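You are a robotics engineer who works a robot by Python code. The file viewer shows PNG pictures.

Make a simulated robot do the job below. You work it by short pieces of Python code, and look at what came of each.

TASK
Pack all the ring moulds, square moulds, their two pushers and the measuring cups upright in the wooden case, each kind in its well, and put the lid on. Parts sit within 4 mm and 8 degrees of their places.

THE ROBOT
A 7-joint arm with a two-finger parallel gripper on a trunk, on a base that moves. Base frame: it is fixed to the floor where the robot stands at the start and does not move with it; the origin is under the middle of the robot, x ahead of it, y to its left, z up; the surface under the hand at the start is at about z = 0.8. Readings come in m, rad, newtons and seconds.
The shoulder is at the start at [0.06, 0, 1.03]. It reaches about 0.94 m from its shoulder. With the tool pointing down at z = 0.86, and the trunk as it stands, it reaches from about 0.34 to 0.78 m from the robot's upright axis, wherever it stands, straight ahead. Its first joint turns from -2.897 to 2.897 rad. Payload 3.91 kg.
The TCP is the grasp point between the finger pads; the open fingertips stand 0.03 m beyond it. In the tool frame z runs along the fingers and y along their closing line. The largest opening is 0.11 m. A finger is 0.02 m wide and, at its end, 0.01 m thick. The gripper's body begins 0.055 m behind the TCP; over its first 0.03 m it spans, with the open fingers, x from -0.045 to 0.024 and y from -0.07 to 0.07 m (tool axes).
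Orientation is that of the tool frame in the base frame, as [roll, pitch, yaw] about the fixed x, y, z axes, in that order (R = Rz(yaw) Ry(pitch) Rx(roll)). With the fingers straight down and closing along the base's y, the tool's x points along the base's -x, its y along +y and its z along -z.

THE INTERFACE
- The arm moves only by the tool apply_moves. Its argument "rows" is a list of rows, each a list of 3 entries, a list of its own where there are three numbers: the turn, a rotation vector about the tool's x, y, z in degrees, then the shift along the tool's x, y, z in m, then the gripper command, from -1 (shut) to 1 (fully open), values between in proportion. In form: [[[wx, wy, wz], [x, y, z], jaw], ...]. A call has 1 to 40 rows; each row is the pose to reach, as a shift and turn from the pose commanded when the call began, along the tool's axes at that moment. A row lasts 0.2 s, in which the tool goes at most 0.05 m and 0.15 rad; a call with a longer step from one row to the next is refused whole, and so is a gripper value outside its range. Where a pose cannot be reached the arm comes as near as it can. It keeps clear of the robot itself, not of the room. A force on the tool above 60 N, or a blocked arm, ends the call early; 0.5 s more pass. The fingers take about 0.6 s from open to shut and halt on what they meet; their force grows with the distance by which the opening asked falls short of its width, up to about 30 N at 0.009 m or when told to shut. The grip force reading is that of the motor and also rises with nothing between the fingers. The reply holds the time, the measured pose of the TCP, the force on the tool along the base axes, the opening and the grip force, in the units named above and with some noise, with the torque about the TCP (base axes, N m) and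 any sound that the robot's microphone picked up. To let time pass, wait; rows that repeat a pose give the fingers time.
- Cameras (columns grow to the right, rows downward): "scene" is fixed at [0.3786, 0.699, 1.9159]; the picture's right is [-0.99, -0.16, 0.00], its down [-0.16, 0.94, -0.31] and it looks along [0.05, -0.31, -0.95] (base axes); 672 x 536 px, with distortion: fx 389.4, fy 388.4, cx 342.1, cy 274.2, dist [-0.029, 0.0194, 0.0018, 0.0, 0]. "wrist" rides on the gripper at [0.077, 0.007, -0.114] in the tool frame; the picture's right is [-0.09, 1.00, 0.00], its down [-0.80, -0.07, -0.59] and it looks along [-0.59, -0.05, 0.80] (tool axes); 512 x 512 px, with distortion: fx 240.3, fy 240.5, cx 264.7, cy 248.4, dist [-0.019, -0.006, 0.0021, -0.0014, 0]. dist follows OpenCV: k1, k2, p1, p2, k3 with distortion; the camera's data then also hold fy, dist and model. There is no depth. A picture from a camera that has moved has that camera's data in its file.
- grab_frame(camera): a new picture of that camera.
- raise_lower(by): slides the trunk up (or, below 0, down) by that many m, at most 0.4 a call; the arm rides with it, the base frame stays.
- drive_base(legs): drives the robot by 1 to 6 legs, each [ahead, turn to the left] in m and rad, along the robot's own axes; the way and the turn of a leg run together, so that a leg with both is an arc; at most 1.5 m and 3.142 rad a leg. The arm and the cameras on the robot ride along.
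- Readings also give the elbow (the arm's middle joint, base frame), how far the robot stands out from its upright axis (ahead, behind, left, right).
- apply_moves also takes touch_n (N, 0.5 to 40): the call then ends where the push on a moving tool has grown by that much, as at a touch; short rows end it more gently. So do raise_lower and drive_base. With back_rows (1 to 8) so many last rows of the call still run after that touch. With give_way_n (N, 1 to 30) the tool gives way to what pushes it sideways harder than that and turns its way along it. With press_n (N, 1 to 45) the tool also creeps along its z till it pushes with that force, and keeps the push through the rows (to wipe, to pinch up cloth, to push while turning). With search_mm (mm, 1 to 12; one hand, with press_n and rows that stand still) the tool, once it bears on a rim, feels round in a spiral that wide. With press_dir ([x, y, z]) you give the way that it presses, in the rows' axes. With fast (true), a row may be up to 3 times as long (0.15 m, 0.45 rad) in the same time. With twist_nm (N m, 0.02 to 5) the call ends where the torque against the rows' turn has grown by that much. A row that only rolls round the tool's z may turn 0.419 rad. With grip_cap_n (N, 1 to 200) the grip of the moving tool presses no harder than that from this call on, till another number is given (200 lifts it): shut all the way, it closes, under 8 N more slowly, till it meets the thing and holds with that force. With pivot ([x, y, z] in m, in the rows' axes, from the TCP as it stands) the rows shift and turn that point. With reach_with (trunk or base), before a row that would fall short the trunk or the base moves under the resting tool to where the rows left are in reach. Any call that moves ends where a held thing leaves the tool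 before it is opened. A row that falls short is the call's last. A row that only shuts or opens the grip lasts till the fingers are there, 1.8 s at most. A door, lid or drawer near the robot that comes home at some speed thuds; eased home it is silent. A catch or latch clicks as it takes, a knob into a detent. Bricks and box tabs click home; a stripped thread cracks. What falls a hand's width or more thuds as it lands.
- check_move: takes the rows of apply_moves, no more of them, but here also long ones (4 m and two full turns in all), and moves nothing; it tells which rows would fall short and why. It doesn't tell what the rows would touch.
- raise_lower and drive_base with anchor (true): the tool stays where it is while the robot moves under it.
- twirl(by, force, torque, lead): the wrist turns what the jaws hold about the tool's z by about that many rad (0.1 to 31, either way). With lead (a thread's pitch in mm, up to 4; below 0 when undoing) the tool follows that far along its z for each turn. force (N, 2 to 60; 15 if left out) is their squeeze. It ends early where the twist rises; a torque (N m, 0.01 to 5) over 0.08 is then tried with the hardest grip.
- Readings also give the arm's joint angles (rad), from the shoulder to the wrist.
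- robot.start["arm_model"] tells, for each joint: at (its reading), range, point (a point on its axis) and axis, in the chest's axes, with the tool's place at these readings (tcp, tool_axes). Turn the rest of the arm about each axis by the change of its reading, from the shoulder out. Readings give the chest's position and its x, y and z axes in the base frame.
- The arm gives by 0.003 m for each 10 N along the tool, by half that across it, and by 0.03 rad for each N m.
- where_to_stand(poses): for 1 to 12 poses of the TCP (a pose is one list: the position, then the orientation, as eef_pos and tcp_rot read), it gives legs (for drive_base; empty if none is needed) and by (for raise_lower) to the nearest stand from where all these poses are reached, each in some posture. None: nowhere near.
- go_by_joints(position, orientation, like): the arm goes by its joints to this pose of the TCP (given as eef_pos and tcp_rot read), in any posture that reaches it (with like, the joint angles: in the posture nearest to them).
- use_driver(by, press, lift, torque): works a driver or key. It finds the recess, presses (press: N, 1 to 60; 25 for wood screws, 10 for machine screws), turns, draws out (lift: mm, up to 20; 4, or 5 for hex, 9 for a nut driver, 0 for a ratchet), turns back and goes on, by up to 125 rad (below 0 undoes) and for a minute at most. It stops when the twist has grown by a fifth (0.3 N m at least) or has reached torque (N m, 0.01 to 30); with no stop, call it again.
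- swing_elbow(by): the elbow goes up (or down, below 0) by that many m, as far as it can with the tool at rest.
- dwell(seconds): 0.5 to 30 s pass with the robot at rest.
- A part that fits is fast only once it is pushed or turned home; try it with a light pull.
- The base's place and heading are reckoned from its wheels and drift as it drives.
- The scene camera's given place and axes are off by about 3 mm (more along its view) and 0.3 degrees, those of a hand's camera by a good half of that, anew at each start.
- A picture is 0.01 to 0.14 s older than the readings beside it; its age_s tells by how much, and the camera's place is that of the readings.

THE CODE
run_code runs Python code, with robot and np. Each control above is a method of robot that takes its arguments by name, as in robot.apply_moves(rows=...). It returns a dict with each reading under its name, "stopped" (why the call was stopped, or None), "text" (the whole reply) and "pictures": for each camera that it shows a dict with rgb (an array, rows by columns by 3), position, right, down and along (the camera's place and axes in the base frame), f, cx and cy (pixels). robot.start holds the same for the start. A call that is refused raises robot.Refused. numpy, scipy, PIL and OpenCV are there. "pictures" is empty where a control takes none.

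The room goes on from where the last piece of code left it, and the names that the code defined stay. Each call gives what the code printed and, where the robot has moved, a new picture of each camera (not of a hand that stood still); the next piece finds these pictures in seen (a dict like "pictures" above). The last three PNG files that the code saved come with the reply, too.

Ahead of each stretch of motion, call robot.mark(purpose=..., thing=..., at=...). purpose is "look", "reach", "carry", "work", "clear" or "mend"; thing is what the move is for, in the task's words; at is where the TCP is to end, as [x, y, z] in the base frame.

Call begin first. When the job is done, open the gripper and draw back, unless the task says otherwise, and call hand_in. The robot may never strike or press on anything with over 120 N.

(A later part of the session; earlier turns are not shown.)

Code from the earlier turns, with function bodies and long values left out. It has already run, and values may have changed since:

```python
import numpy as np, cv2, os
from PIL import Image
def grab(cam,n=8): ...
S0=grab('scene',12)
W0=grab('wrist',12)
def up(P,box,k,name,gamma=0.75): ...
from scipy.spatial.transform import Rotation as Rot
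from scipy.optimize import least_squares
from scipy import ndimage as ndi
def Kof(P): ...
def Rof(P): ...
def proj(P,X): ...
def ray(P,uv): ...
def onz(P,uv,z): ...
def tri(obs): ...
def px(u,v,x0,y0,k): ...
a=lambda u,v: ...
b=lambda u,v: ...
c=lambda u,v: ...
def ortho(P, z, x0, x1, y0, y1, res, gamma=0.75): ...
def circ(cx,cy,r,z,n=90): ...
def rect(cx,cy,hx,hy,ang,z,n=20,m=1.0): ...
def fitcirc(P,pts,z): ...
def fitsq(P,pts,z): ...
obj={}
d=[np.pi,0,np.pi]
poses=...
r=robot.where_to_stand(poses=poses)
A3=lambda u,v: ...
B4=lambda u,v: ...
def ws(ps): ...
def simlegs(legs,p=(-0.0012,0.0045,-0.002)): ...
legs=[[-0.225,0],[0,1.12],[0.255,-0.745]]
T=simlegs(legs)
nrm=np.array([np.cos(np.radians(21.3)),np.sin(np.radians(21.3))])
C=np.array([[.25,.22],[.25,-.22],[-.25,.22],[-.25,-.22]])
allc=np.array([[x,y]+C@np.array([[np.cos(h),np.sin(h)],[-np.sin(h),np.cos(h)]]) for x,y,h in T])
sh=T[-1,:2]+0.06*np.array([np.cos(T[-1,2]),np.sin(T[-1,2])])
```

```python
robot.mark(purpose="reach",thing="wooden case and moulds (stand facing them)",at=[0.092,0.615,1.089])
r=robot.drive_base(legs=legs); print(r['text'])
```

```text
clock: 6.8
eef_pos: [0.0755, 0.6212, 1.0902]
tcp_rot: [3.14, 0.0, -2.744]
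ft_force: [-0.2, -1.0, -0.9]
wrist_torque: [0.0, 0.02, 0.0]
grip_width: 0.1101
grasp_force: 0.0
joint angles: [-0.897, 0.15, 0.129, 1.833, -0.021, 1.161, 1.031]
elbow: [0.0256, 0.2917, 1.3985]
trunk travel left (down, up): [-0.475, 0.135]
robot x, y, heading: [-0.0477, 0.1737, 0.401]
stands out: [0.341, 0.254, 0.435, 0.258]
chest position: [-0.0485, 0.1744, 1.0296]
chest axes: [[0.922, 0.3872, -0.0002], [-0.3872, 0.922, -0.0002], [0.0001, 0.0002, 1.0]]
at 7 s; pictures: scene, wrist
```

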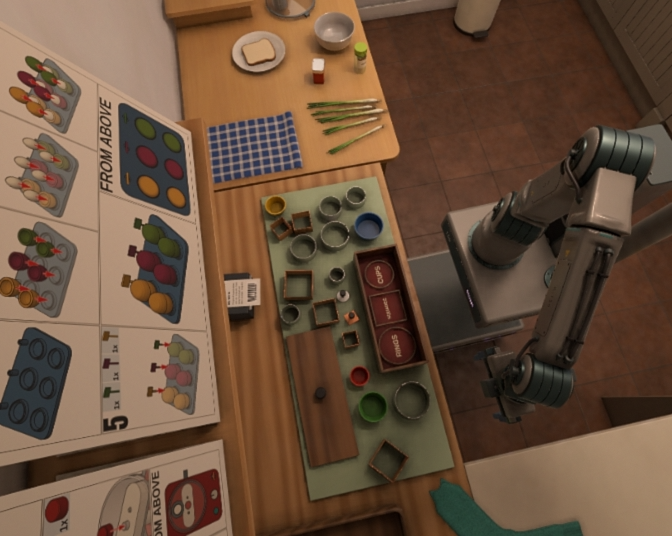

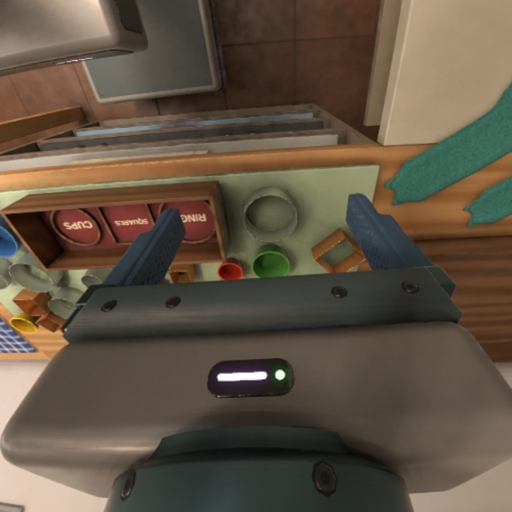

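```python
S1=grab('scene',8); W1=grab('wrist',8)
rr=robot.grab_frame(camera='wrist'); print({k:v for k,v in rr.items() if k!='pictures'}); print({k:v for k,v in W1.items() if k!='rgb'})
up(W1,(0,130,400,350),3,'a.png')
obj['pS']=np.array([0.3905,0.4695,0.008]); obj['pR']=np.array([0.425,0.4095,0.008])
def outline(k):
    v=obj[k]
    if k[0]=='s': return rect(v[0],v[1],v[2]+.001,v[2]+.001,v[3],0)[:,:2]
    return circ(v[0],v[1],v[2]+.001,0)[:,:2]
caseO=rect(0.290,0.430,0.0635,0.172,21.2,0,n=100)[:,:2]
def clearance(k,psi,present,margin=0.005,th=0.013):
    v=obj[k];A=np.radians(psi);ex=np.array([np.cos(A),np.sin(A)]);ey=np.array([-np.sin(A),np.cos(A)])
    pts=np.vstack([outline(j) for j in present if j!=k]+[caseO])-v[:2]
    x=np.abs(pts@ex)-0.010; y=np.abs(np.abs(pts@ey)-(v[2]+.001+margin+th/2))-th/2
    return np.hypot(np.maximum(x,0),np.maximum(y,0)).min()*1000
order=['pS','s1','s2','s3','s4','s5','s6','pR','r1','r2','r3','r4','r5','r6','r7','blue','green','yellow','red']
for i,k in enumerate(order):
    ps=[obj[k][3]-90,obj[k][3],obj[k][3]+90] if k[0]=='s' else range(-40,101,20)
    print(k,[(int(p),int(clearance(k,p,order[i:]))) for p in ps])
```

```text
{'stopped': None, 'text': 'taken', 'taken': ''}
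{'position': array([0.0001, 0.599 , 1.2035]), 'right': array([-0.3027,  0.9531, -0.0005]), 'down': array([0.7666, 0.2438, 0.594 ]), 'along': array([ 0.5662,  0.1795, -0.8045]), 'f': 240.3, 'cx': 264.7, 'cy': 248.4, 'fy': 240.5, 'dist': array([-0.019 , -0.006 ,  0.0021, -0.0014,  0.    ]), 'model': 'radial', 'age_s': 0.046, 'std': np.float32(2.1789062)}
pS [(-40, 7), (-20, 13), (0, 14), (20, 15), (40, 14), (60, 11), (80, 7), (100, 7)]
s1 [(-69, 22), (20, 21), (110, 22)]
s2 [(-128, 3), (-38, 0), (51, 3)]
s3 [(-68, 18), (21, 0), (111, 18)]
s4 [(-69, 23), (20, 19), (110, 23)]
s5 [(-115, 50), (-25, 60), (64, 50)]
s6 [(-80, 31), (9, 3), (99, 31)]
pR [(-40, 22), (-20, 14), (0, 9), (20, 10), (40, 9), (60, 10), (80, 16), (100, 25)]
r1 [(-40, 20), (-20, 26), (0, 36), (20, 44), (40, 38), (60, 27), (80, 20), (100, 18)]
r2 [(-40, 128), (-20, 122), (0, 122), (20, 121), (40, 127), (60, 138), (80, 152), (100, 154)]
r3 [(-40, 4), (-20, 12), (0, 17), (20, 13), (40, 13), (60, 17), (80, 20), (100, 7)]
r4 [(-40, 28), (-20, 11), (0, 1), (20, 0), (40, 1), (60, 13), (80, 31), (100, 38)]
r5 [(-40, 3), (-20, 15), (0, 33), (20, 50), (40, 54), (60, 38), (80, 19), (100, 5)]
r6 [(-40, 3), (-20, 20), (0, 39), (20, 39), (40, 32), (60, 31), (80, 11), (100, 0)]
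r7 [(-40, 11), (-20, 25), (0, 16), (20, 15), (40, 16), (60, 24), (80, 10), (100, 1)]
blue [(-40, 52), (-20, 36), (0, 28), (20, 27), (40, 27), (60, 35), (80, 50), (100, 69)]
green [(-40, 41), (-20, 29), (0, 10), (20, 0), (40, 0), (60, 7), (80, 25), (100, 42)]
yellow [(-40, 280), (-20, 287), (0, 269), (20, 255), (40, 246), (60, 244), (80, 244), (100, 250)]
red [(-40, 11), (-20, 19), (0, 31), (20, 46), (40, 42), (60, 30), (80, 14), (100, 9)]
at 7 s; pictures: a.png
```

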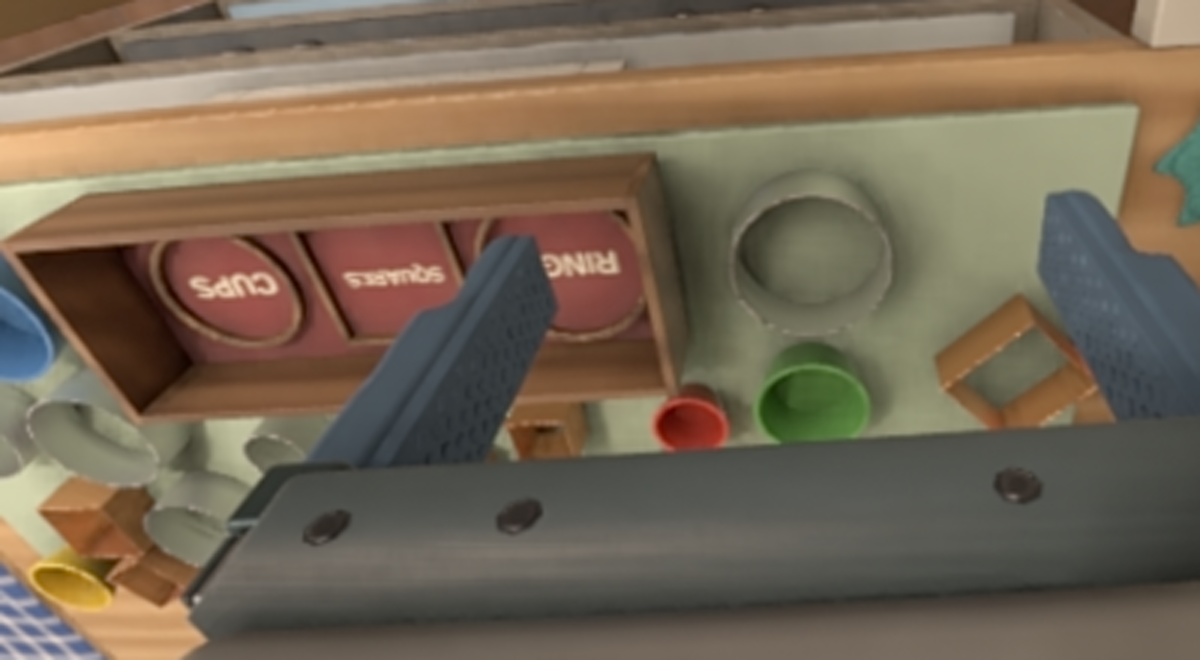

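```python
def RT(rpy): return Rot.from_euler('xyz',rpy).as_matrix()
# camera in the tool frame, from the start picture
R0=RT(robot.start['tcp_rot']);p0=np.array(robot.start['eef_pos'])
CT=dict(W0);CT['position']=R0.T@(W0['position']-p0)
for k in('right','down','along'):CT[k]=R0.T@W0[k]
print(CT['position'],CT['right'],CT['down'],CT['along'])
R1=RT(r['tcp_rot']);print(R1.T@(W1['position']-r['eef_pos']),R1.T@W1['right'],R1.T@W1['along'])
im=up(W1,(330,180,470,290),8,'a.png');im=up(W1,(70,195,210,305),8,'b.png')
D3=lambda u,v:px(u,v,0,130,3)
for n,s,w in(('A',None,D3(0,243)),('B',0,D3(138,421)),('C',0,D3(680,396)),('D',0,D3(655,153))): print(n,onz(W1,w,0.870))
```

```text
[ 0.0759  0.0059 -0.1148] [-0.0868  0.9963 -0.0001] [-0.8009 -0.0699 -0.5948] [-0.5925 -0.0515  0.8039]
[ 0.0781  0.0089 -0.1133] [-0.09    0.996   0.0021] [-0.5915 -0.055   0.8044]
A [[0.2901 0.2492 0.87  ]]
B [[0.4068 0.296  0.87  ]]
C [[0.2839 0.6166 0.87  ]]
D [[0.1402 0.5732 0.87  ]]
at 7 s; pictures: a.png, b.png
```

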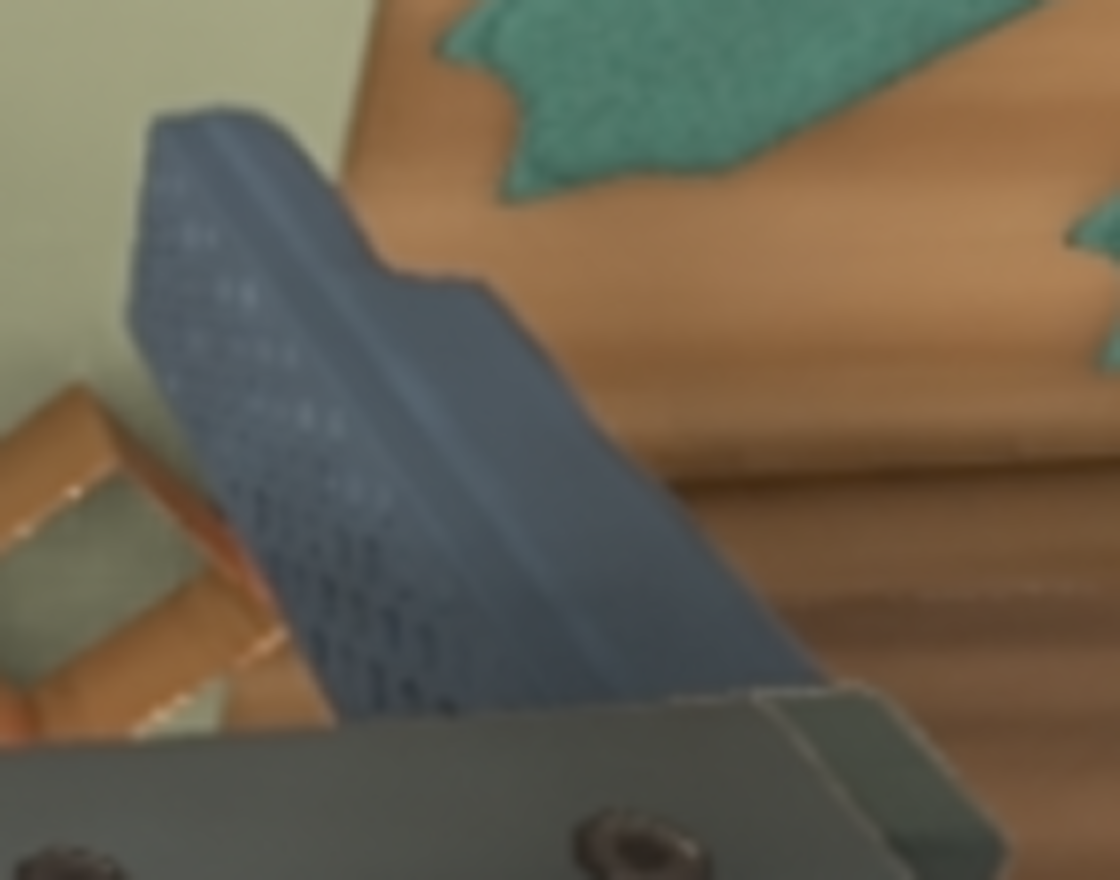

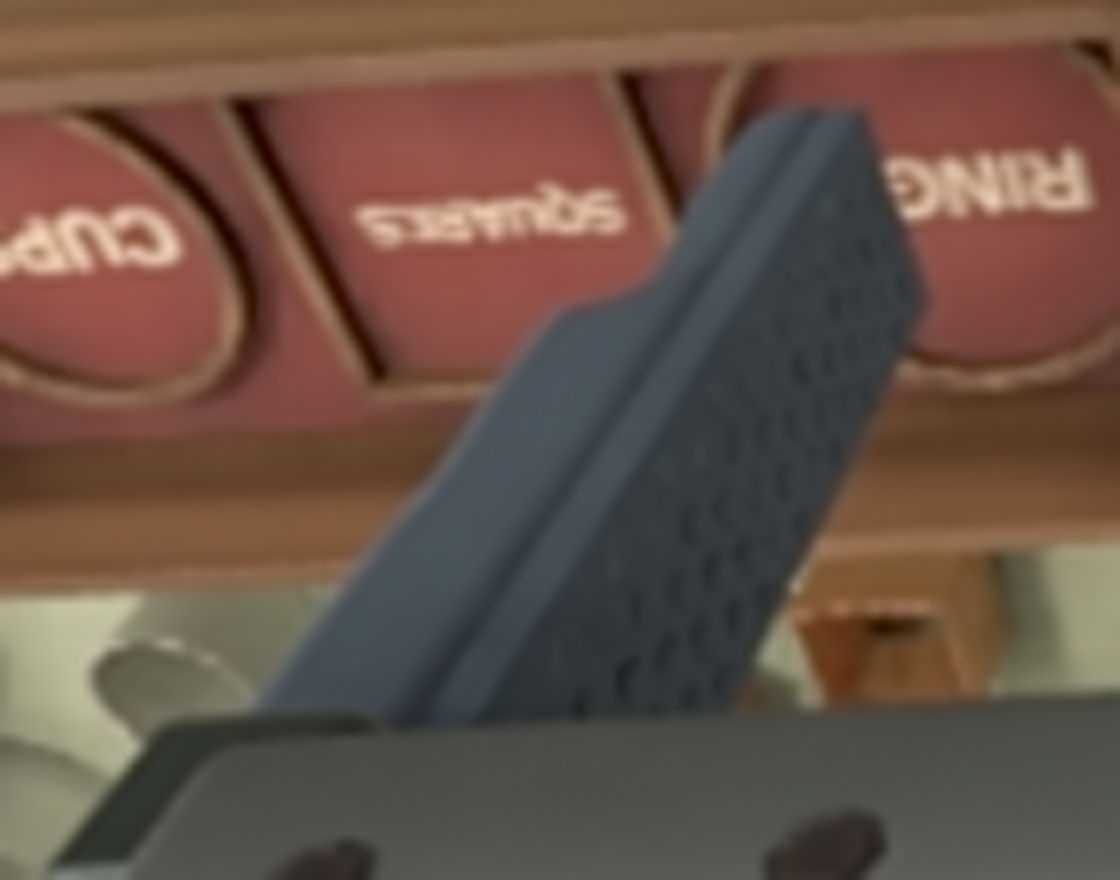

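```python
R0=np.array(robot.start['arm_model']['tool_axes']).T
CT=dict(W0);CT['position']=np.array([0.0769,0.0066,-0.1137])
for k in('right','down','along'):CT[k]=R0.T@W0[k]
RCT=Rof(CT)
def toolpose(P):
    R=Rof(P).T@RCT; return P['position']-R@CT['position'],R
def psi_of(R): return np.degrees(np.arctan2(-R[1,0],-R[0,0]))
def Rpsi(psi): return Rot.from_euler('z',psi,degrees=True).as_matrix()@np.diag([-1.,1,-1])
print(toolpose(W1),psi_of(toolpose(W1)[1]))
def onplane(P,uv,ax,val):
    d=ray(P,uv); t=(val-P['position'][ax])/d[:,ax]; return P['position']+d*t[:,None]
fa=lambda u,v:px(u,v,330,180,8); fb=lambda u,v:px(u,v,70,195,8)
print(onplane(CT,[fa(152,120),fa(230,106),fa(290,135),fa(390,272),fa(483,283),fa(610,440),fa(825,680),fa(520,700)],0,0.01))
print(onplane(CT,[fb(862,110),fb(790,110),fb(750,135),fb(655,280),fb(560,315),fb(430,490),fb(262,705),fb(485,715)],0,0.01))
print(onplane(CT,[fa(152,120),fa(128,320),fa(335,720)],1,0.055),onplane(CT,[fb(862,110),fb(928,305),fb(735,705)],1,-0.055))
p,R=toolpose(W1)
CMD={'p':p.copy(),'R':R.copy(),'jaw':1.0}
def jaw(w): return float(np.clip(w/0.055-1,-1,1))
def mkrows(path):
    # path: list of (p,psi or R,jaw) -> rows relative to the commanded pose
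    rows=[]
    for p,R,j in path:
        if np.isscalar(R):R=Rpsi(R)
        rows.append([Rot.from_matrix(CMD['R'].T@R).as_rotvec(degrees=True).tolist(),(CMD['R'].T@(np.array(p)-CMD['p'])).tolist(),float(j)])
    return rows
LOG=[]
def run(path,**kw):
    global last
    r=robot.apply_moves(rows=mkrows(path),**kw); last=r
    p,R,j=path[-1]
    CMD['p']=np.array(p,float);CMD['R']=Rpsi(R) if np.isscalar(R) else R;CMD['jaw']=j
    P=r['pictures'].get('wrist')
    s=''
    if P is not None:
        pm,Rm=toolpose(P); e=Rot.from_matrix(Rm@CMD['R'].T).as_rotvec(degrees=True)
        s=f"tcp {pm} err_mm {((pm-CMD['p'])*1000).round(1)} rot_err {e.round(2)}"
        if r['stopped']: CMD['p']=pm.copy()
    print(f"t={r['clock']} {s} F={r['ft_force']} w={r['grip_width']} g={r['grasp_force']} stop={r['stopped']}")
    extra=[l for l in r['text'].split('\n') if not l.startswith(('clock','eef_pos','tcp_rot','ft_force','wrist_torque','grip_width','grasp_force','joint angles','elbow','trunk travel','robot x','stands out','chest'))]
    if extra: print('  ',extra)
    return r
def smooth(pts,rad=0.03):
    pts=[np.array(p,float) for p in pts];out=[pts[0]]
    for i in range(1,len(pts)-1):
        a_,b_,c_=pts[i-1:i+2];la=np.linalg.norm(a_-b_);lc=np.linalg.norm(c_-b_)
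        if la<1e-6 or lc<1e-6: continue
        ra=min(rad,la*(1 if i==1 else .5));rc=min(rad,lc*(1 if i==len(pts)-2 else .5))
        s=b_+(a_-b_)/la*ra;e=b_+(c_-b_)/lc*rc
        for t in np.linspace(0,1,12):out.append((1-t)**2*s+2*t*(1-t)*b_+t*t*e)
    out.append(pts[-1]);return np.array(out)
def flow(pts,psi=None,j=None,step=0.04,rad=0.03,turn=(0,1),jspan=(0,1),rstep=7.5):
    # rounded path from the commanded pose through pts; hand turns and jaw changes on the way
    Q=smooth([CMD['p']]+list(pts),rad);s=np.r_[0,np.cumsum(np.linalg.norm(np.diff(Q,axis=0),axis=1))];L=s[-1]
    ps0=psi_of(CMD['R']);psi=ps0 if psi is None else psi;j0=CMD['jaw'];j=j0 if j is None else j
    ss=np.linspace(0,1,400);fr=np.clip((ss-turn[0])/(turn[1]-turn[0]),0,1)
    cost=np.r_[0,np.cumsum(np.maximum(np.diff(ss)*L/step,np.diff(fr)*abs(psi-ps0)/rstep))]
    n=max(1,int(np.ceil(cost[-1]+ (1.0 if cost[-1]>1.5 else 0))))
    w=np.ones(n)
    if n>=3:w[0]=w[-1]=0.5
    u=np.interp(np.cumsum(w)/w.sum()*cost[-1],cost,ss)
    return [(np.array([np.interp(x*L,s,Q[:,k]) for k in range(3)]),float(ps0+(psi-ps0)*np.clip((x-turn[0])/(turn[1]-turn[0]),0,1)),j0+(j-j0)*float(np.clip((x-jspan[0])/(jspan[1]-jspan[0]),0,1))) for x in u]
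for k,psi in (('s5',64),('yellow',60),('s2',51),('blue',60)):
    for z in(0.85,0.95): print(k,z,robot.check_move(rows=mkrows([([*obj[k][:2],z],psi,1)]))['text'])
for psi in (-25,21,66): print(robot.check_move(rows=mkrows([([.33,.328,.95],psi,1),([.33,.328,.86],psi,1)]))['text'])
print(robot.check_move(rows=mkrows([([.4385,.689,.95],21,1),([.4385,.689,.85],21,1)]))['text'])
```

```text
(array([0.0735, 0.6225, 1.0897]), array([[-0.923 , -0.3849, -0.0009],
       [-0.3849,  0.923 , -0.0002],
       [ 0.0009,  0.0001, -1.    ]])) 22.63544215582336
[[ 0.01    0.0539  0.0281]
 [ 0.01    0.0605  0.0296]
 [ 0.01    0.0633  0.0236]
 [ 0.01    0.0626  0.0017]
 [ 0.01    0.0679 -0.0006]
 [ 0.01    0.0674 -0.0197]
 [ 0.01    0.0679 -0.0415]
 [ 0.01    0.0528 -0.0415]]
[[ 0.01   -0.0567  0.028 ]
 [ 0.01   -0.0632  0.0292]
 [ 0.01   -0.0652  0.0252]
 [ 0.01   -0.0644  0.003 ]
 [ 0.01   -0.0698 -0.0008]
 [ 0.01   -0.0696 -0.0207]
 [ 0.01   -0.0699 -0.0394]
 [ 0.01   -0.0564 -0.0413]]
[[ 0.0085  0.055   0.0313]
 [-0.0099  0.055   0.0311]
 [-0.011   0.055  -0.0196]] [[ 0.0118 -0.055   0.0241]
 [-0.0068 -0.055   0.0243]
 [-0.007  -0.055  -0.0235]]
s5 0.85 every row is in reach
s5 0.95 every row is in reach
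yellow 0.85 every row is in reach
yellow 0.95 every row is in reach
s2 0.85 every row is in reach
s2 0.95 every row is in reach
blue 0.85 every row is in reach
blue 0.95 every row is in reach
every row is in reach
every row is in reach
every row is in reach
every row is in reach
at 7 s; pictures: scene, wrist
```

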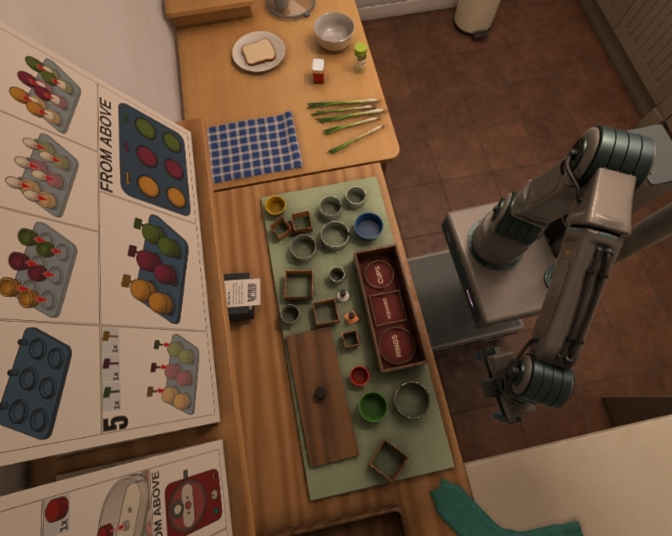

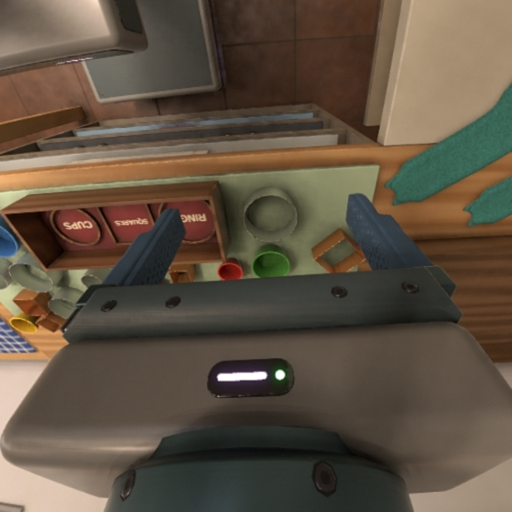

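```python
print(fitsq(S0,[a(790,1082),a(835,1157),a(760,1198),a(710,1128)],0.810))
robot.mark(purpose="reach",thing="square pusher",at=[0.387,0.472,0.86])
r=run(flow([[0.325,0.455,0.945]],psi=34,j=jaw(0.06)))
W2=grab('wrist',6); print(toolpose(W2),r['eef_pos'])
up(W2,(0,0,512,300),2.6,'a.png')
```

```text
[ 0.3903  0.4679  0.0159 40.562 ]
t=9.2  F=[0.1, -0.9, -0.6] w=0.0599 g=0.1 stop=None
   ["joints allow a turn about the tool's z of: [4.014, -4.189]"]
(array([0.3275, 0.4531, 0.9456]), array([[-0.8311, -0.5561, -0.0021],
       [-0.5561,  0.8311,  0.0008],
       [ 0.0013,  0.0018, -1.    ]])) [0.3267, 0.4535, 0.9464]
at 9 s; pictures: scene, wrist, a.png
```

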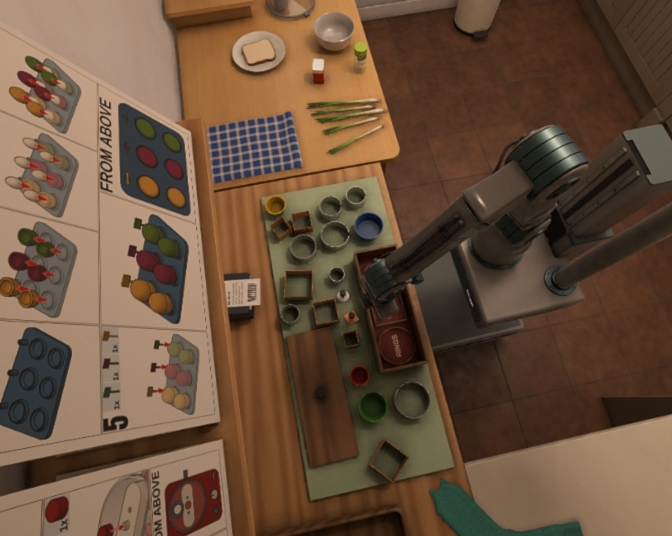

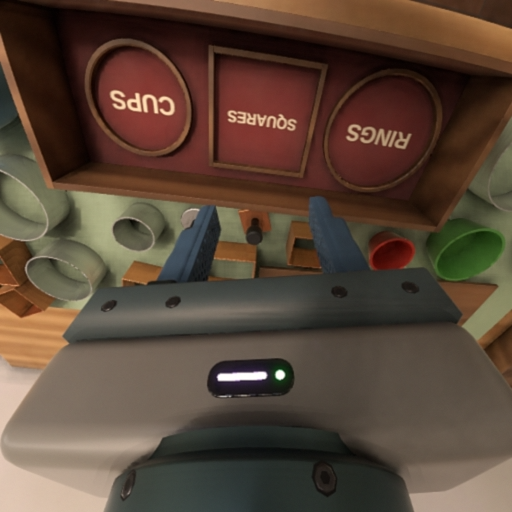

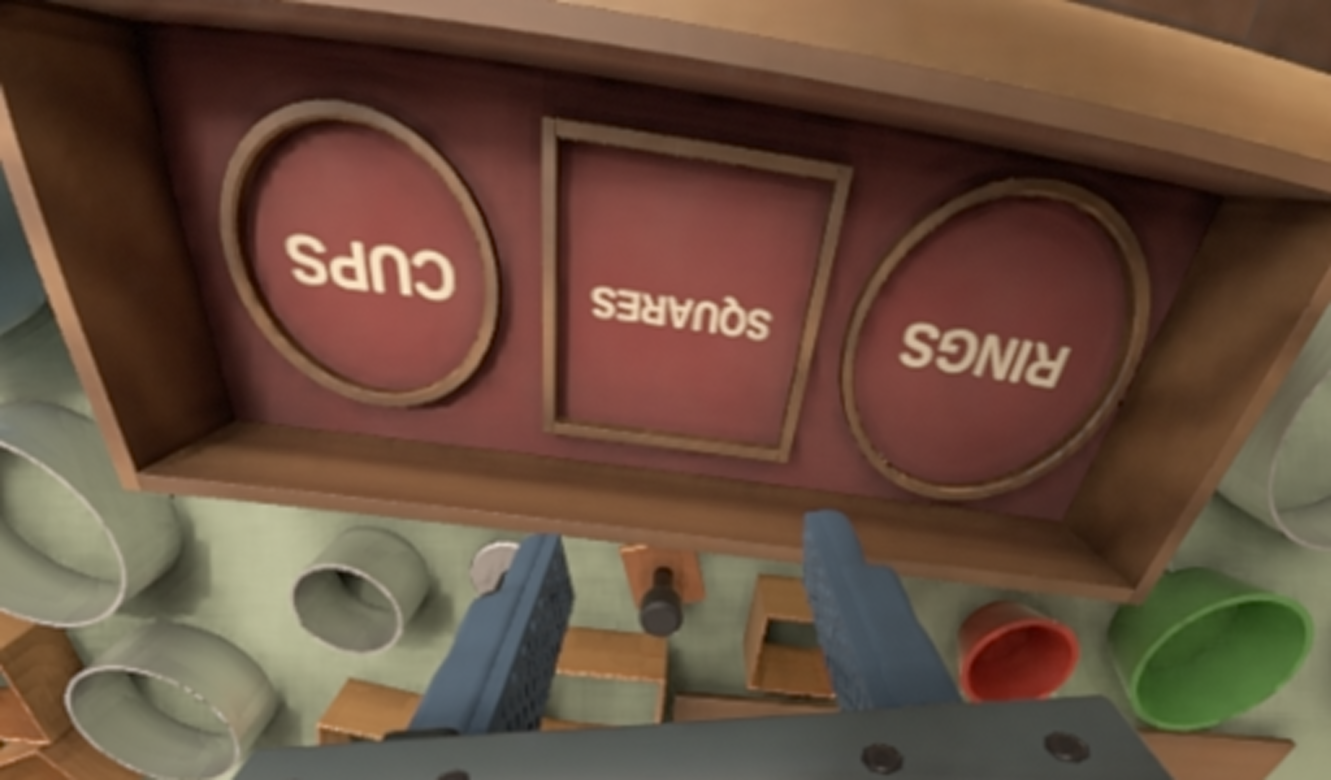

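```python
E=lambda u,v:px(u,v,0,0,2.6)
print('knob',onz(W2,E(661,615),0.846))
print('B',tri([(W1,D3(138,421)),(W2,E(124,489))]),'C',tri([(W1,D3(680,396)),(W2,E(1140,604))]))
print('floorB',tri([(W1,D3(191,363)),(W2,E(235,420))]))
print('sq far-cups',tri([(W1,D3(349,341)),(W2,E(545,433))]))
print('red',tri([(W1,D3(690,425)),(W2,E(1022,660))]))
for z in(0.82,0.825):
    print(z,fitsq(W2,[E(543,117),E(853,166),E(787,462),E(545,433)],z))
print(onz(W2,[E(140,20),E(235,420),E(1062,520),E(1222,197)],0.815))
print(onz(W2,[E(124,489),E(1140,604)],0.87))
up(W2,(180,30,350,190),7,'a.png');up(W2,(100,180,340,290),5,'b.png')
```

```text
knob [[0.3894 0.4739 0.846 ]]
B (array([0.4276, 0.2813, 0.8531]), [0.0007, 0.0007]) C (array([0.2857, 0.6172, 0.8694]), [0.0011, 0.0011])
floorB (array([0.4076, 0.2927, 0.8116]), [0.0018, 0.0018])
sq far-cups (array([0.352 , 0.402 , 0.8162]), [0.0026, 0.0026])
red (array([0.3372, 0.6308, 0.8359]), [0.001, 0.001])
0.82 [ 0.2908  0.4303  0.0473 21.64  ]
0.825 [ 0.2902  0.43    0.0463 21.64  ]
[[0.2959 0.2548 0.815 ]
 [0.4065 0.2959 0.815 ]
 [0.2823 0.6101 0.815 ]
 [0.1738 0.5676 0.815 ]]
[[0.4142 0.2929 0.87  ]
 [0.2864 0.6177 0.87  ]]
at 9 s; pictures: a.png, b.png
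```

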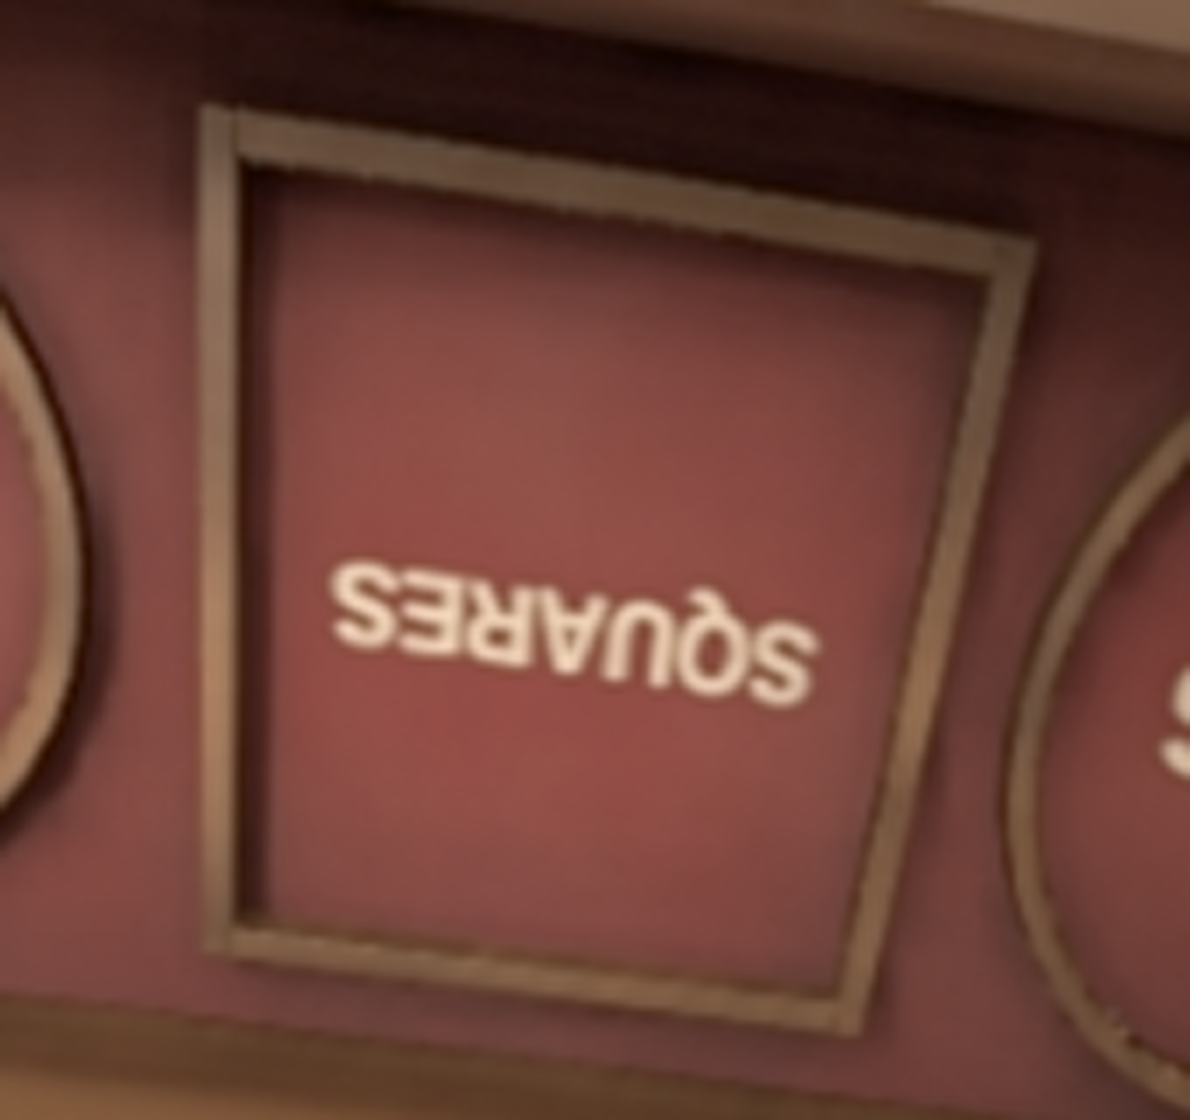

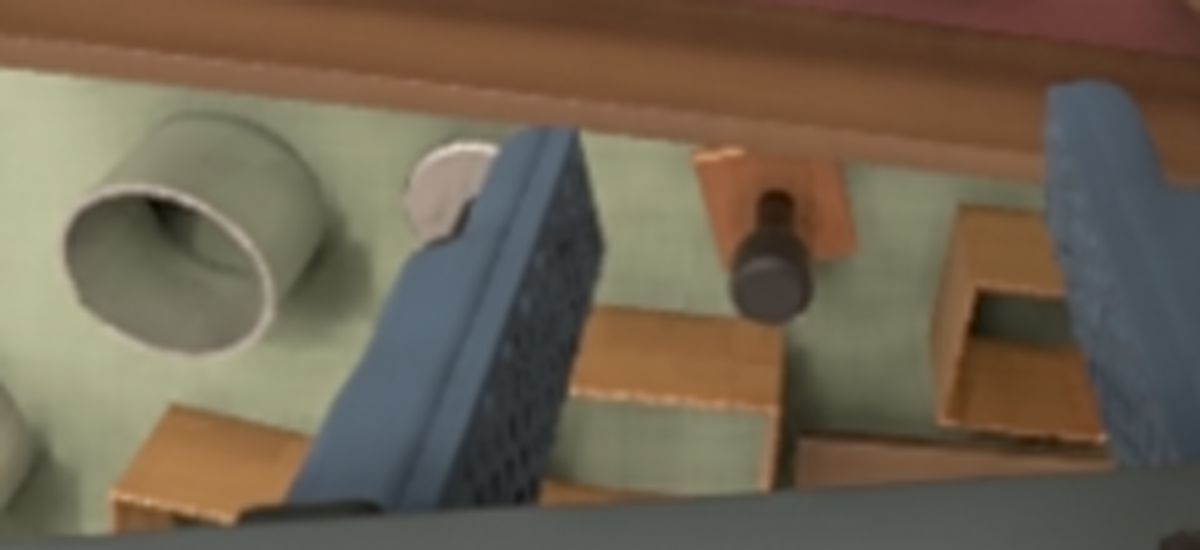

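```python
def here():
    P=robot.grab_frame(camera='wrist')['pictures']['wrist']; return toolpose(P)
def run(path,**kw):
    global last
    r=robot.apply_moves(rows=mkrows(path),**kw); last=r
    p,R,j=path[-1]
    CMD['p']=np.array(p,float);CMD['R']=Rpsi(R) if np.isscalar(R) else R;CMD['jaw']=j
    pm,Rm=here(); e=Rot.from_matrix(Rm@CMD['R'].T).as_rotvec(degrees=True)
    s=f"tcp {pm} err_mm {((pm-CMD['p'])*1000).round(1)} rot_err {e.round(2)}"
    if r['stopped']: CMD['p']=pm.copy()
    print(f"t={r['clock']} {s} F={r['ft_force']} w={r['grip_width']} g={r['grasp_force']} stop={r['stopped']}")
    extra=[l for l in r['text'].split('\n') if not l.startswith(('clock','eef_pos','tcp_rot','ft_force','wrist_torque','grip_width','grasp_force','joint angles','elbow','trunk travel','robot x','stands out','chest','joints allow'))]
    if extra: print('  ',extra)
    return r
def sync():
    CMD['p'],CMD['R']=here()
for i in range(3): print(here()[0])
sync()
r=run(flow([[0.375,0.469,0.925],[0.3885,0.473,0.893]],psi=41,j=jaw(0.044)))
W3=grab('wrist',6)
up(W3,(0,0,512,300),2.6,'a.png');up(W3,(190,120,330,260),8,'b.png')
```

```text
[0.3275 0.4531 0.9456]
[0.3275 0.4531 0.9456]
[0.3275 0.4531 0.9456]
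t=10.7 tcp [0.3877 0.4756 0.8934] err_mm [-0.8  2.6  0.4] rot_err [-0.22  0.01  0.36] F=[-0.5, -0.8, -0.3] w=0.0433 g=0.1 stop=None
at 11 s; pictures: scene, wrist, a.png, b.png
```

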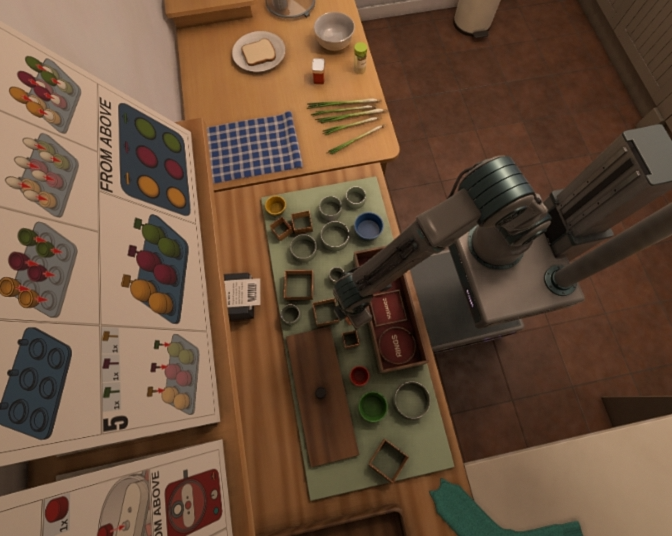

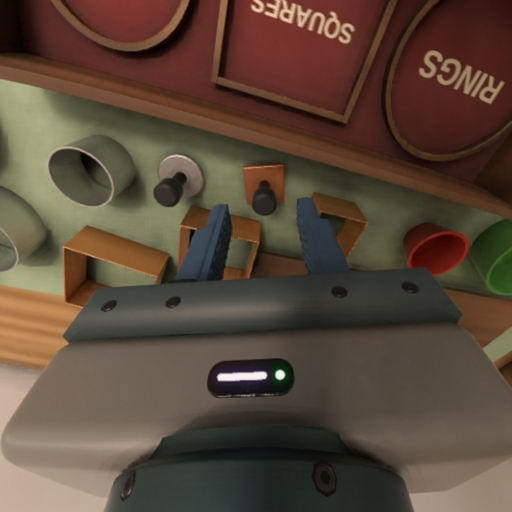

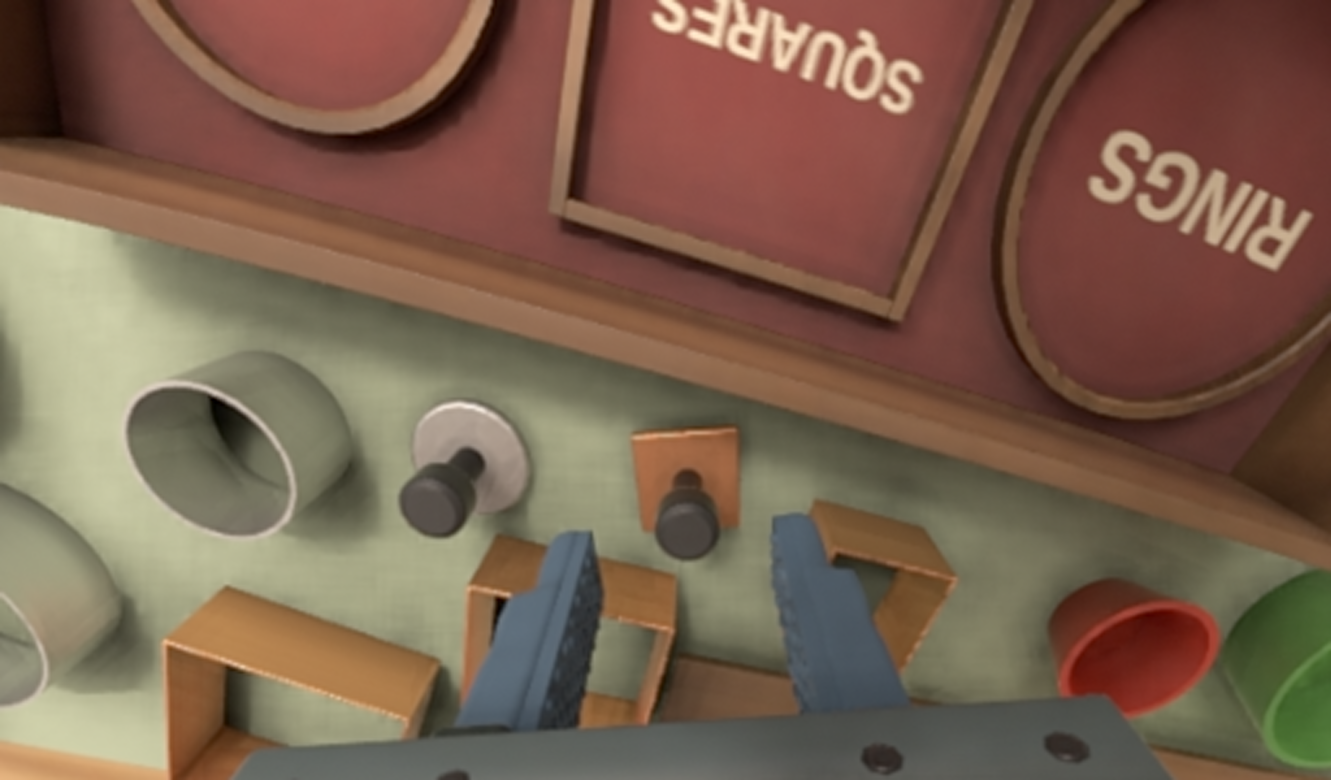

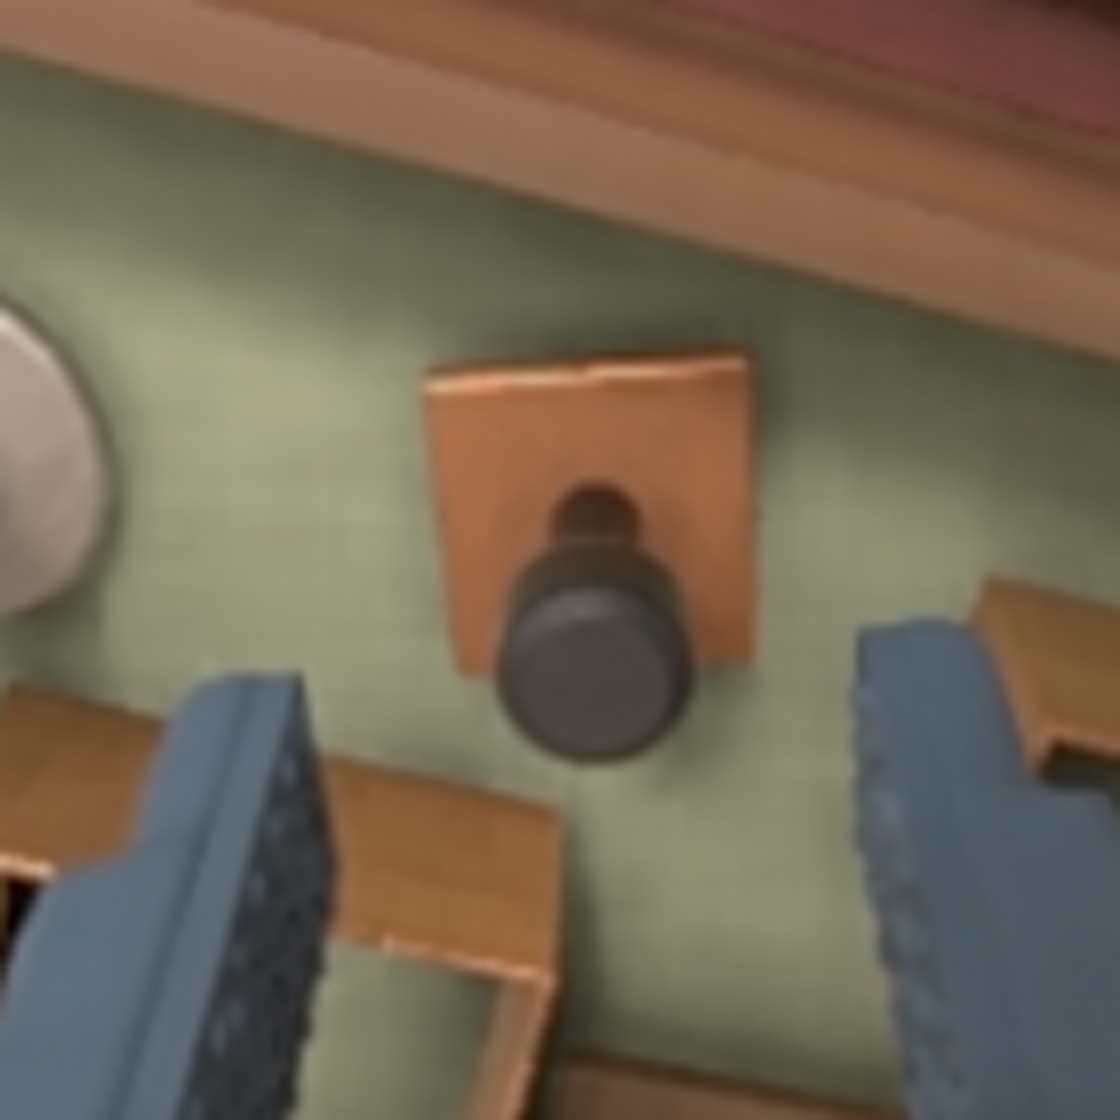

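```python
W0['w']=W1['w']=0.11;W2['w']=0.06;W3['w']=0.0433
def Rz(d): return Rot.from_euler('z',d,degrees=True).as_matrix()
def hitbox(o,X,R,t,lo,hi):
    o=R.T@(o-t);X=(X-t)@R;d=X-o
    with np.errstate(divide='ignore',invalid='ignore'):
        t1=(np.array(lo)-o)/d;t2=(np.array(hi)-o)/d
    tn=np.minimum(t1,t2).max(1);tf=np.maximum(t1,t2).min(1)
    return (tn<tf)&(tf>0)&(tn<0.995)
def visible(P,X,case=None,m=0.002):
    uv=proj(P,X);H,Wd=P['rgb'].shape[:2]
    ok=(uv[:,0]>5)&(uv[:,0]<Wd-6)&(uv[:,1]>5)&(uv[:,1]<H-6)&(((X-P['position'])@P['along'])>0.02)
    if 'w' in P:
        ok&=uv[:,1]<286-(uv[:,0]-90)*0.056-4
        p,R=toolpose(P);h=P['w']/2;yo=-0.0014 if not P.get('cal') else 0
        for s in(1,-1):
            for th,z1 in((0.010,0.030),(0.015,0.003)):
                ys=sorted([s*(h-m)+yo,s*(h+th+m)+yo]); ok&=~hitbox(P['position'],X,R,p,[-0.01-m,ys[0],-0.06],[0.01+m,ys[1],z1+m])
    if case is not None:
        R=Rz(case['ang']);t=np.array([case['x'],case['y'],0]);hx,hy,w=case['hx'],case['hy'],case['w'];zt=case['zt']
        for lo,hi in(([hx-w,-hy,.8],[hx,hy,zt]),([-hx,-hy,.8],[-hx+w,hy,zt]),([-hx,hy-w,.8],[hx,hy,zt]),([-hx,-hy,.8],[hx,-hy+w,zt])):
            ok&=~(hitbox(P['position'],X,R,t,np.array(lo)-[m,m,0],np.array(hi)+[m,m,0])&(X[:,2]<zt-0.002))
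    return ok
def tang(X):
    d1=np.roll(X,-1,0)-X;d0=X-np.roll(X,1,0)
    n1=np.linalg.norm(d1,axis=1);n0=np.linalg.norm(d0,axis=1)
    T=np.where((n1<=n0)[:,None],d1,d0)
    same=np.abs(n1-n0)<0.02*n1; T=np.where(same[:,None],d1+d0,T)
    return T/np.maximum(np.linalg.norm(T,axis=1),1e-9)[:,None]
def search(P,X,T,rng=2.0,mode='edge'):
    uv=proj(P,X);t=proj(P,X+T*1e-4)-uv;t/=np.maximum(np.linalg.norm(t,axis=1),1e-12)[:,None];n=np.c_[-t[:,1],t[:,0]]
    s=np.arange(-rng-2,rng+2.01,0.125);prof=0
    im=np.sqrt(np.clip(P['rgb'],0,None).astype(np.float32)/255)
    for o in(-1,0,1):
        q=(uv+o*t)[:,None,:]+s[None,:,None]*n[:,None,:]
        prof=prof+cv2.remap(im,q[...,0].astype(np.float32),q[...,1].astype(np.float32),cv2.INTER_CUBIC)/3
    if mode=='edge': g=np.linalg.norm(ndi.gaussian_filter1d(prof,4,axis=1,order=1),axis=2)*8
    else: g=-ndi.gaussian_filter1d(prof.mean(2),6,axis=1,order=2)*64
    loc=np.zeros_like(g,bool);loc[:,1:-1]=(g[:,1:-1]>g[:,:-2])&(g[:,1:-1]>=g[:,2:]);loc&=(np.abs(s)<=rng)[None]
    sc=np.where(loc,g*np.exp(-0.5*(s/(rng*0.9))**2),0);i=sc.argmax(1);st=np.where(sc.max(1)>0,g[np.arange(len(i)),i],0)
    return uv+s[i][:,None]*n,n,st
def adj(P,d):
    Q=dict(P);R=Rot.from_rotvec(d[3:6]).as_matrix();Q['position']=P['position']+d[:3]
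    for k in('right','down','along'):Q[k]=R@P[k]
    return Q
def casecurves(c):
    R=Rz(c['ang'])[:2,:2];o=np.array([c['x'],c['y']]);at=lambda u:o+R@[0,u]
    L=[rect(*o,c['hx'],c['hy'],c['ang'],c['zt'],30,.93),rect(*o,c['hx']-c['w'],c['hy']-c['w'],c['ang'],c['zt'],30,.93)]
    for dd in(0,c['rw']):
        L+=[rect(*at(c['uS']),c['hS']+dd,c['hS']+dd,c['ang'],c['zr'],20,.88),circ(*at(c['uC']),c['rC']+dd,c['zr'],70),circ(*at(c['uR']),c['rR']+dd,c['zr'],70)]
    return L
def draw(P,curves,box,k,name,case=None,gamma=0.75,cols=None,vis=True):
    im=up(P,box,k,None,gamma).copy()
    for i,X in enumerate(curves):
        uv=proj(P,X)[visible(P,X,case,0) if vis else slice(None)]
        for u,v in uv: cv2.circle(im,(int(round((u-box[0]+.5)*k-.5)),int(round((v-box[1]+.5)*k-.5))),1,(cols[i] if cols else (0,255,255)),-1)
    if name: Image.fromarray(im).save(name)
    return im
# hand-picked corners, to start from
a7=lambda u,v:px(u,v,180,30,7)
def cpts(c):
    R=Rz(c['ang']);o=np.array([c['x'],c['y'],0]);h=c['hS']+c['rw'];u=c['uS'];hx,hy,w=c['hx'],c['hy'],c['w']
    D={'A':[-hx,-hy,c['zt']],'B':[hx,-hy,c['zt']],'C':[hx,hy,c['zt']],'D':[-hx,hy,c['zt']],
    'fA':[-hx+w,-hy+w,c['zf']],'fB':[hx-w,-hy+w,c['zf']],'fC':[hx-w,hy-w,c['zf']],'fD':[-hx+w,hy-w,c['zf']],
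    'iA':[-hx+w,-hy+w,c['zt']],'iB':[hx-w,-hy+w,c['zt']],'iC':[hx-w,hy-w,c['zt']],'iD':[-hx+w,hy-w,c['zt']],
    'q1':[-h,u-h,c['zr']],'q2':[h,u-h,c['zr']],'q3':[h,u+h,c['zr']],'q4':[-h,u+h,c['zr']]}
    return {k:o+R@v for k,v in D.items()}
picks=[(W0,{'A':c(266,473),'B':c(416,687),'C':c(1102,388),'D':c(1082,35),'q1':c(527,358),'q2':c(608,528),'q3':c(770,455),'q4':c(714,262),'fC':c(1017,361),'iD':c(1068,60),'iA':c(286,482)}),
(W1,{'B':D3(138,421),'C':D3(680,396),'fB':D3(191,363),'q2':D3(348,342),'iD':D3(628,208)}),
(W2,{'B':E(124,489),'iB':E(137,472),'C':E(1140,604),'iC':E(1133,587),'fB':E(235,420),'fC':E(1062,520),'q1':a7(200,103),'q4':a7(1038,240),'q3':a7(860,1035),'q2':a7(203,950)}),
(W3,{'q2':E(551,213),'q3':E(903,323)})]
case=dict(x=.29,y=.433,ang=21.5,hx=.0635,hy=.173,w=.007,zt=.87,zf=.814,zr=.822,uS=-.003,hS=.043,rw=.004,uC=-.11,rC=.04,uR=.105,rR=.049)
ks=['x','y','ang','hx','hy','w','zt','zf','zr','uS','hS']
def f(q):
    cc=dict(case,**dict(zip(ks,q)));D=cpts(cc);res=[]
    for i,(P,pk) in enumerate(picks):
        d=q[len(ks)+6*i:][:6];Q=adj(P,d)
        res+=[(proj(Q,np.array([D[k] for k in pk]))-np.array(list(pk.values()))).ravel()/0.5,d/([.005,.005,.001,.002,.002,.005] if i==0 else [.001,.001,.001,.003,.003,.003])]
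    return np.concatenate(res)
s=least_squares(f,np.r_[[case[k] for k in ks],np.zeros(24)],x_scale=1e-3)
case.update(dict(zip(ks,s.x)));print({k:round(v,4) for k,v in case.items()});print(s.x[len(ks):].reshape(-1,6)*1000);print((s.fun).round(1))
dv=s.x[len(ks):].reshape(-1,6)
draw(adj(W2,dv[2]),casecurves(case),(0,0,512,260),2.8,'a.png',case)
```

```text
{'x': np.float64(0.288), 'y': np.float64(0.4331), 'ang': np.float64(21.3277), 'hx': np.float64(0.0637), 'hy': np.float64(0.1718), 'w': np.float64(0.006), 'zt': np.float64(0.8722), 'zf': np.float64(0.8192), 'zr': np.float64(0.8248), 'uS': np.float64(-0.0024), 'hS': np.float64(0.0422), 'rw': 0.004, 'uC': -0.11, 'rC': 0.04, 'uR': 0.105, 'rR': 0.049}
[[-2.4767  2.9943  1.2598  1.0895 -1.1992  0.7916]
 [ 0.9386 -0.0738  0.1611  0.7148 -3.7633  2.4579]
 [-0.9459  0.3853 -0.5241  3.6785  1.015  -0.6771]
 [ 0.1064 -0.4313 -0.8968 -0.9788 -0.1743 -0.3286]]
[ 0.5  0.5 -1.   1.   0.3  0.6 -0.3 -1.   1.1  1.5 -2.6  2.   1.2 -1.2  1.2 -1.7  1.3 -0.3 -1.2  1.1 -0.3 -1.5 -0.5  0.6  1.3  0.5 -0.6  0.2 -1.6
  0.4 -1.1 -0.6  2.4 -0.5  0.3  1.3 -0.   0.1  0.9 -0.1  0.2  0.2 -1.3  0.8  0.4 -0.7 -0.2  0.   0.3 -0.7  0.9  0.  -0.2 -0.1 -0.3  1.2  0.5  0.1
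 -0.8  0.1 -0.5 -0.3  0.2  0.2 -0.9  0.4 -0.5  1.2  0.3 -0.2  0.5 -0.  -0.7 -0.2  0.1 -0.4 -0.9 -0.3 -0.1 -0.1]
at 11 s; pictures: a.png
```

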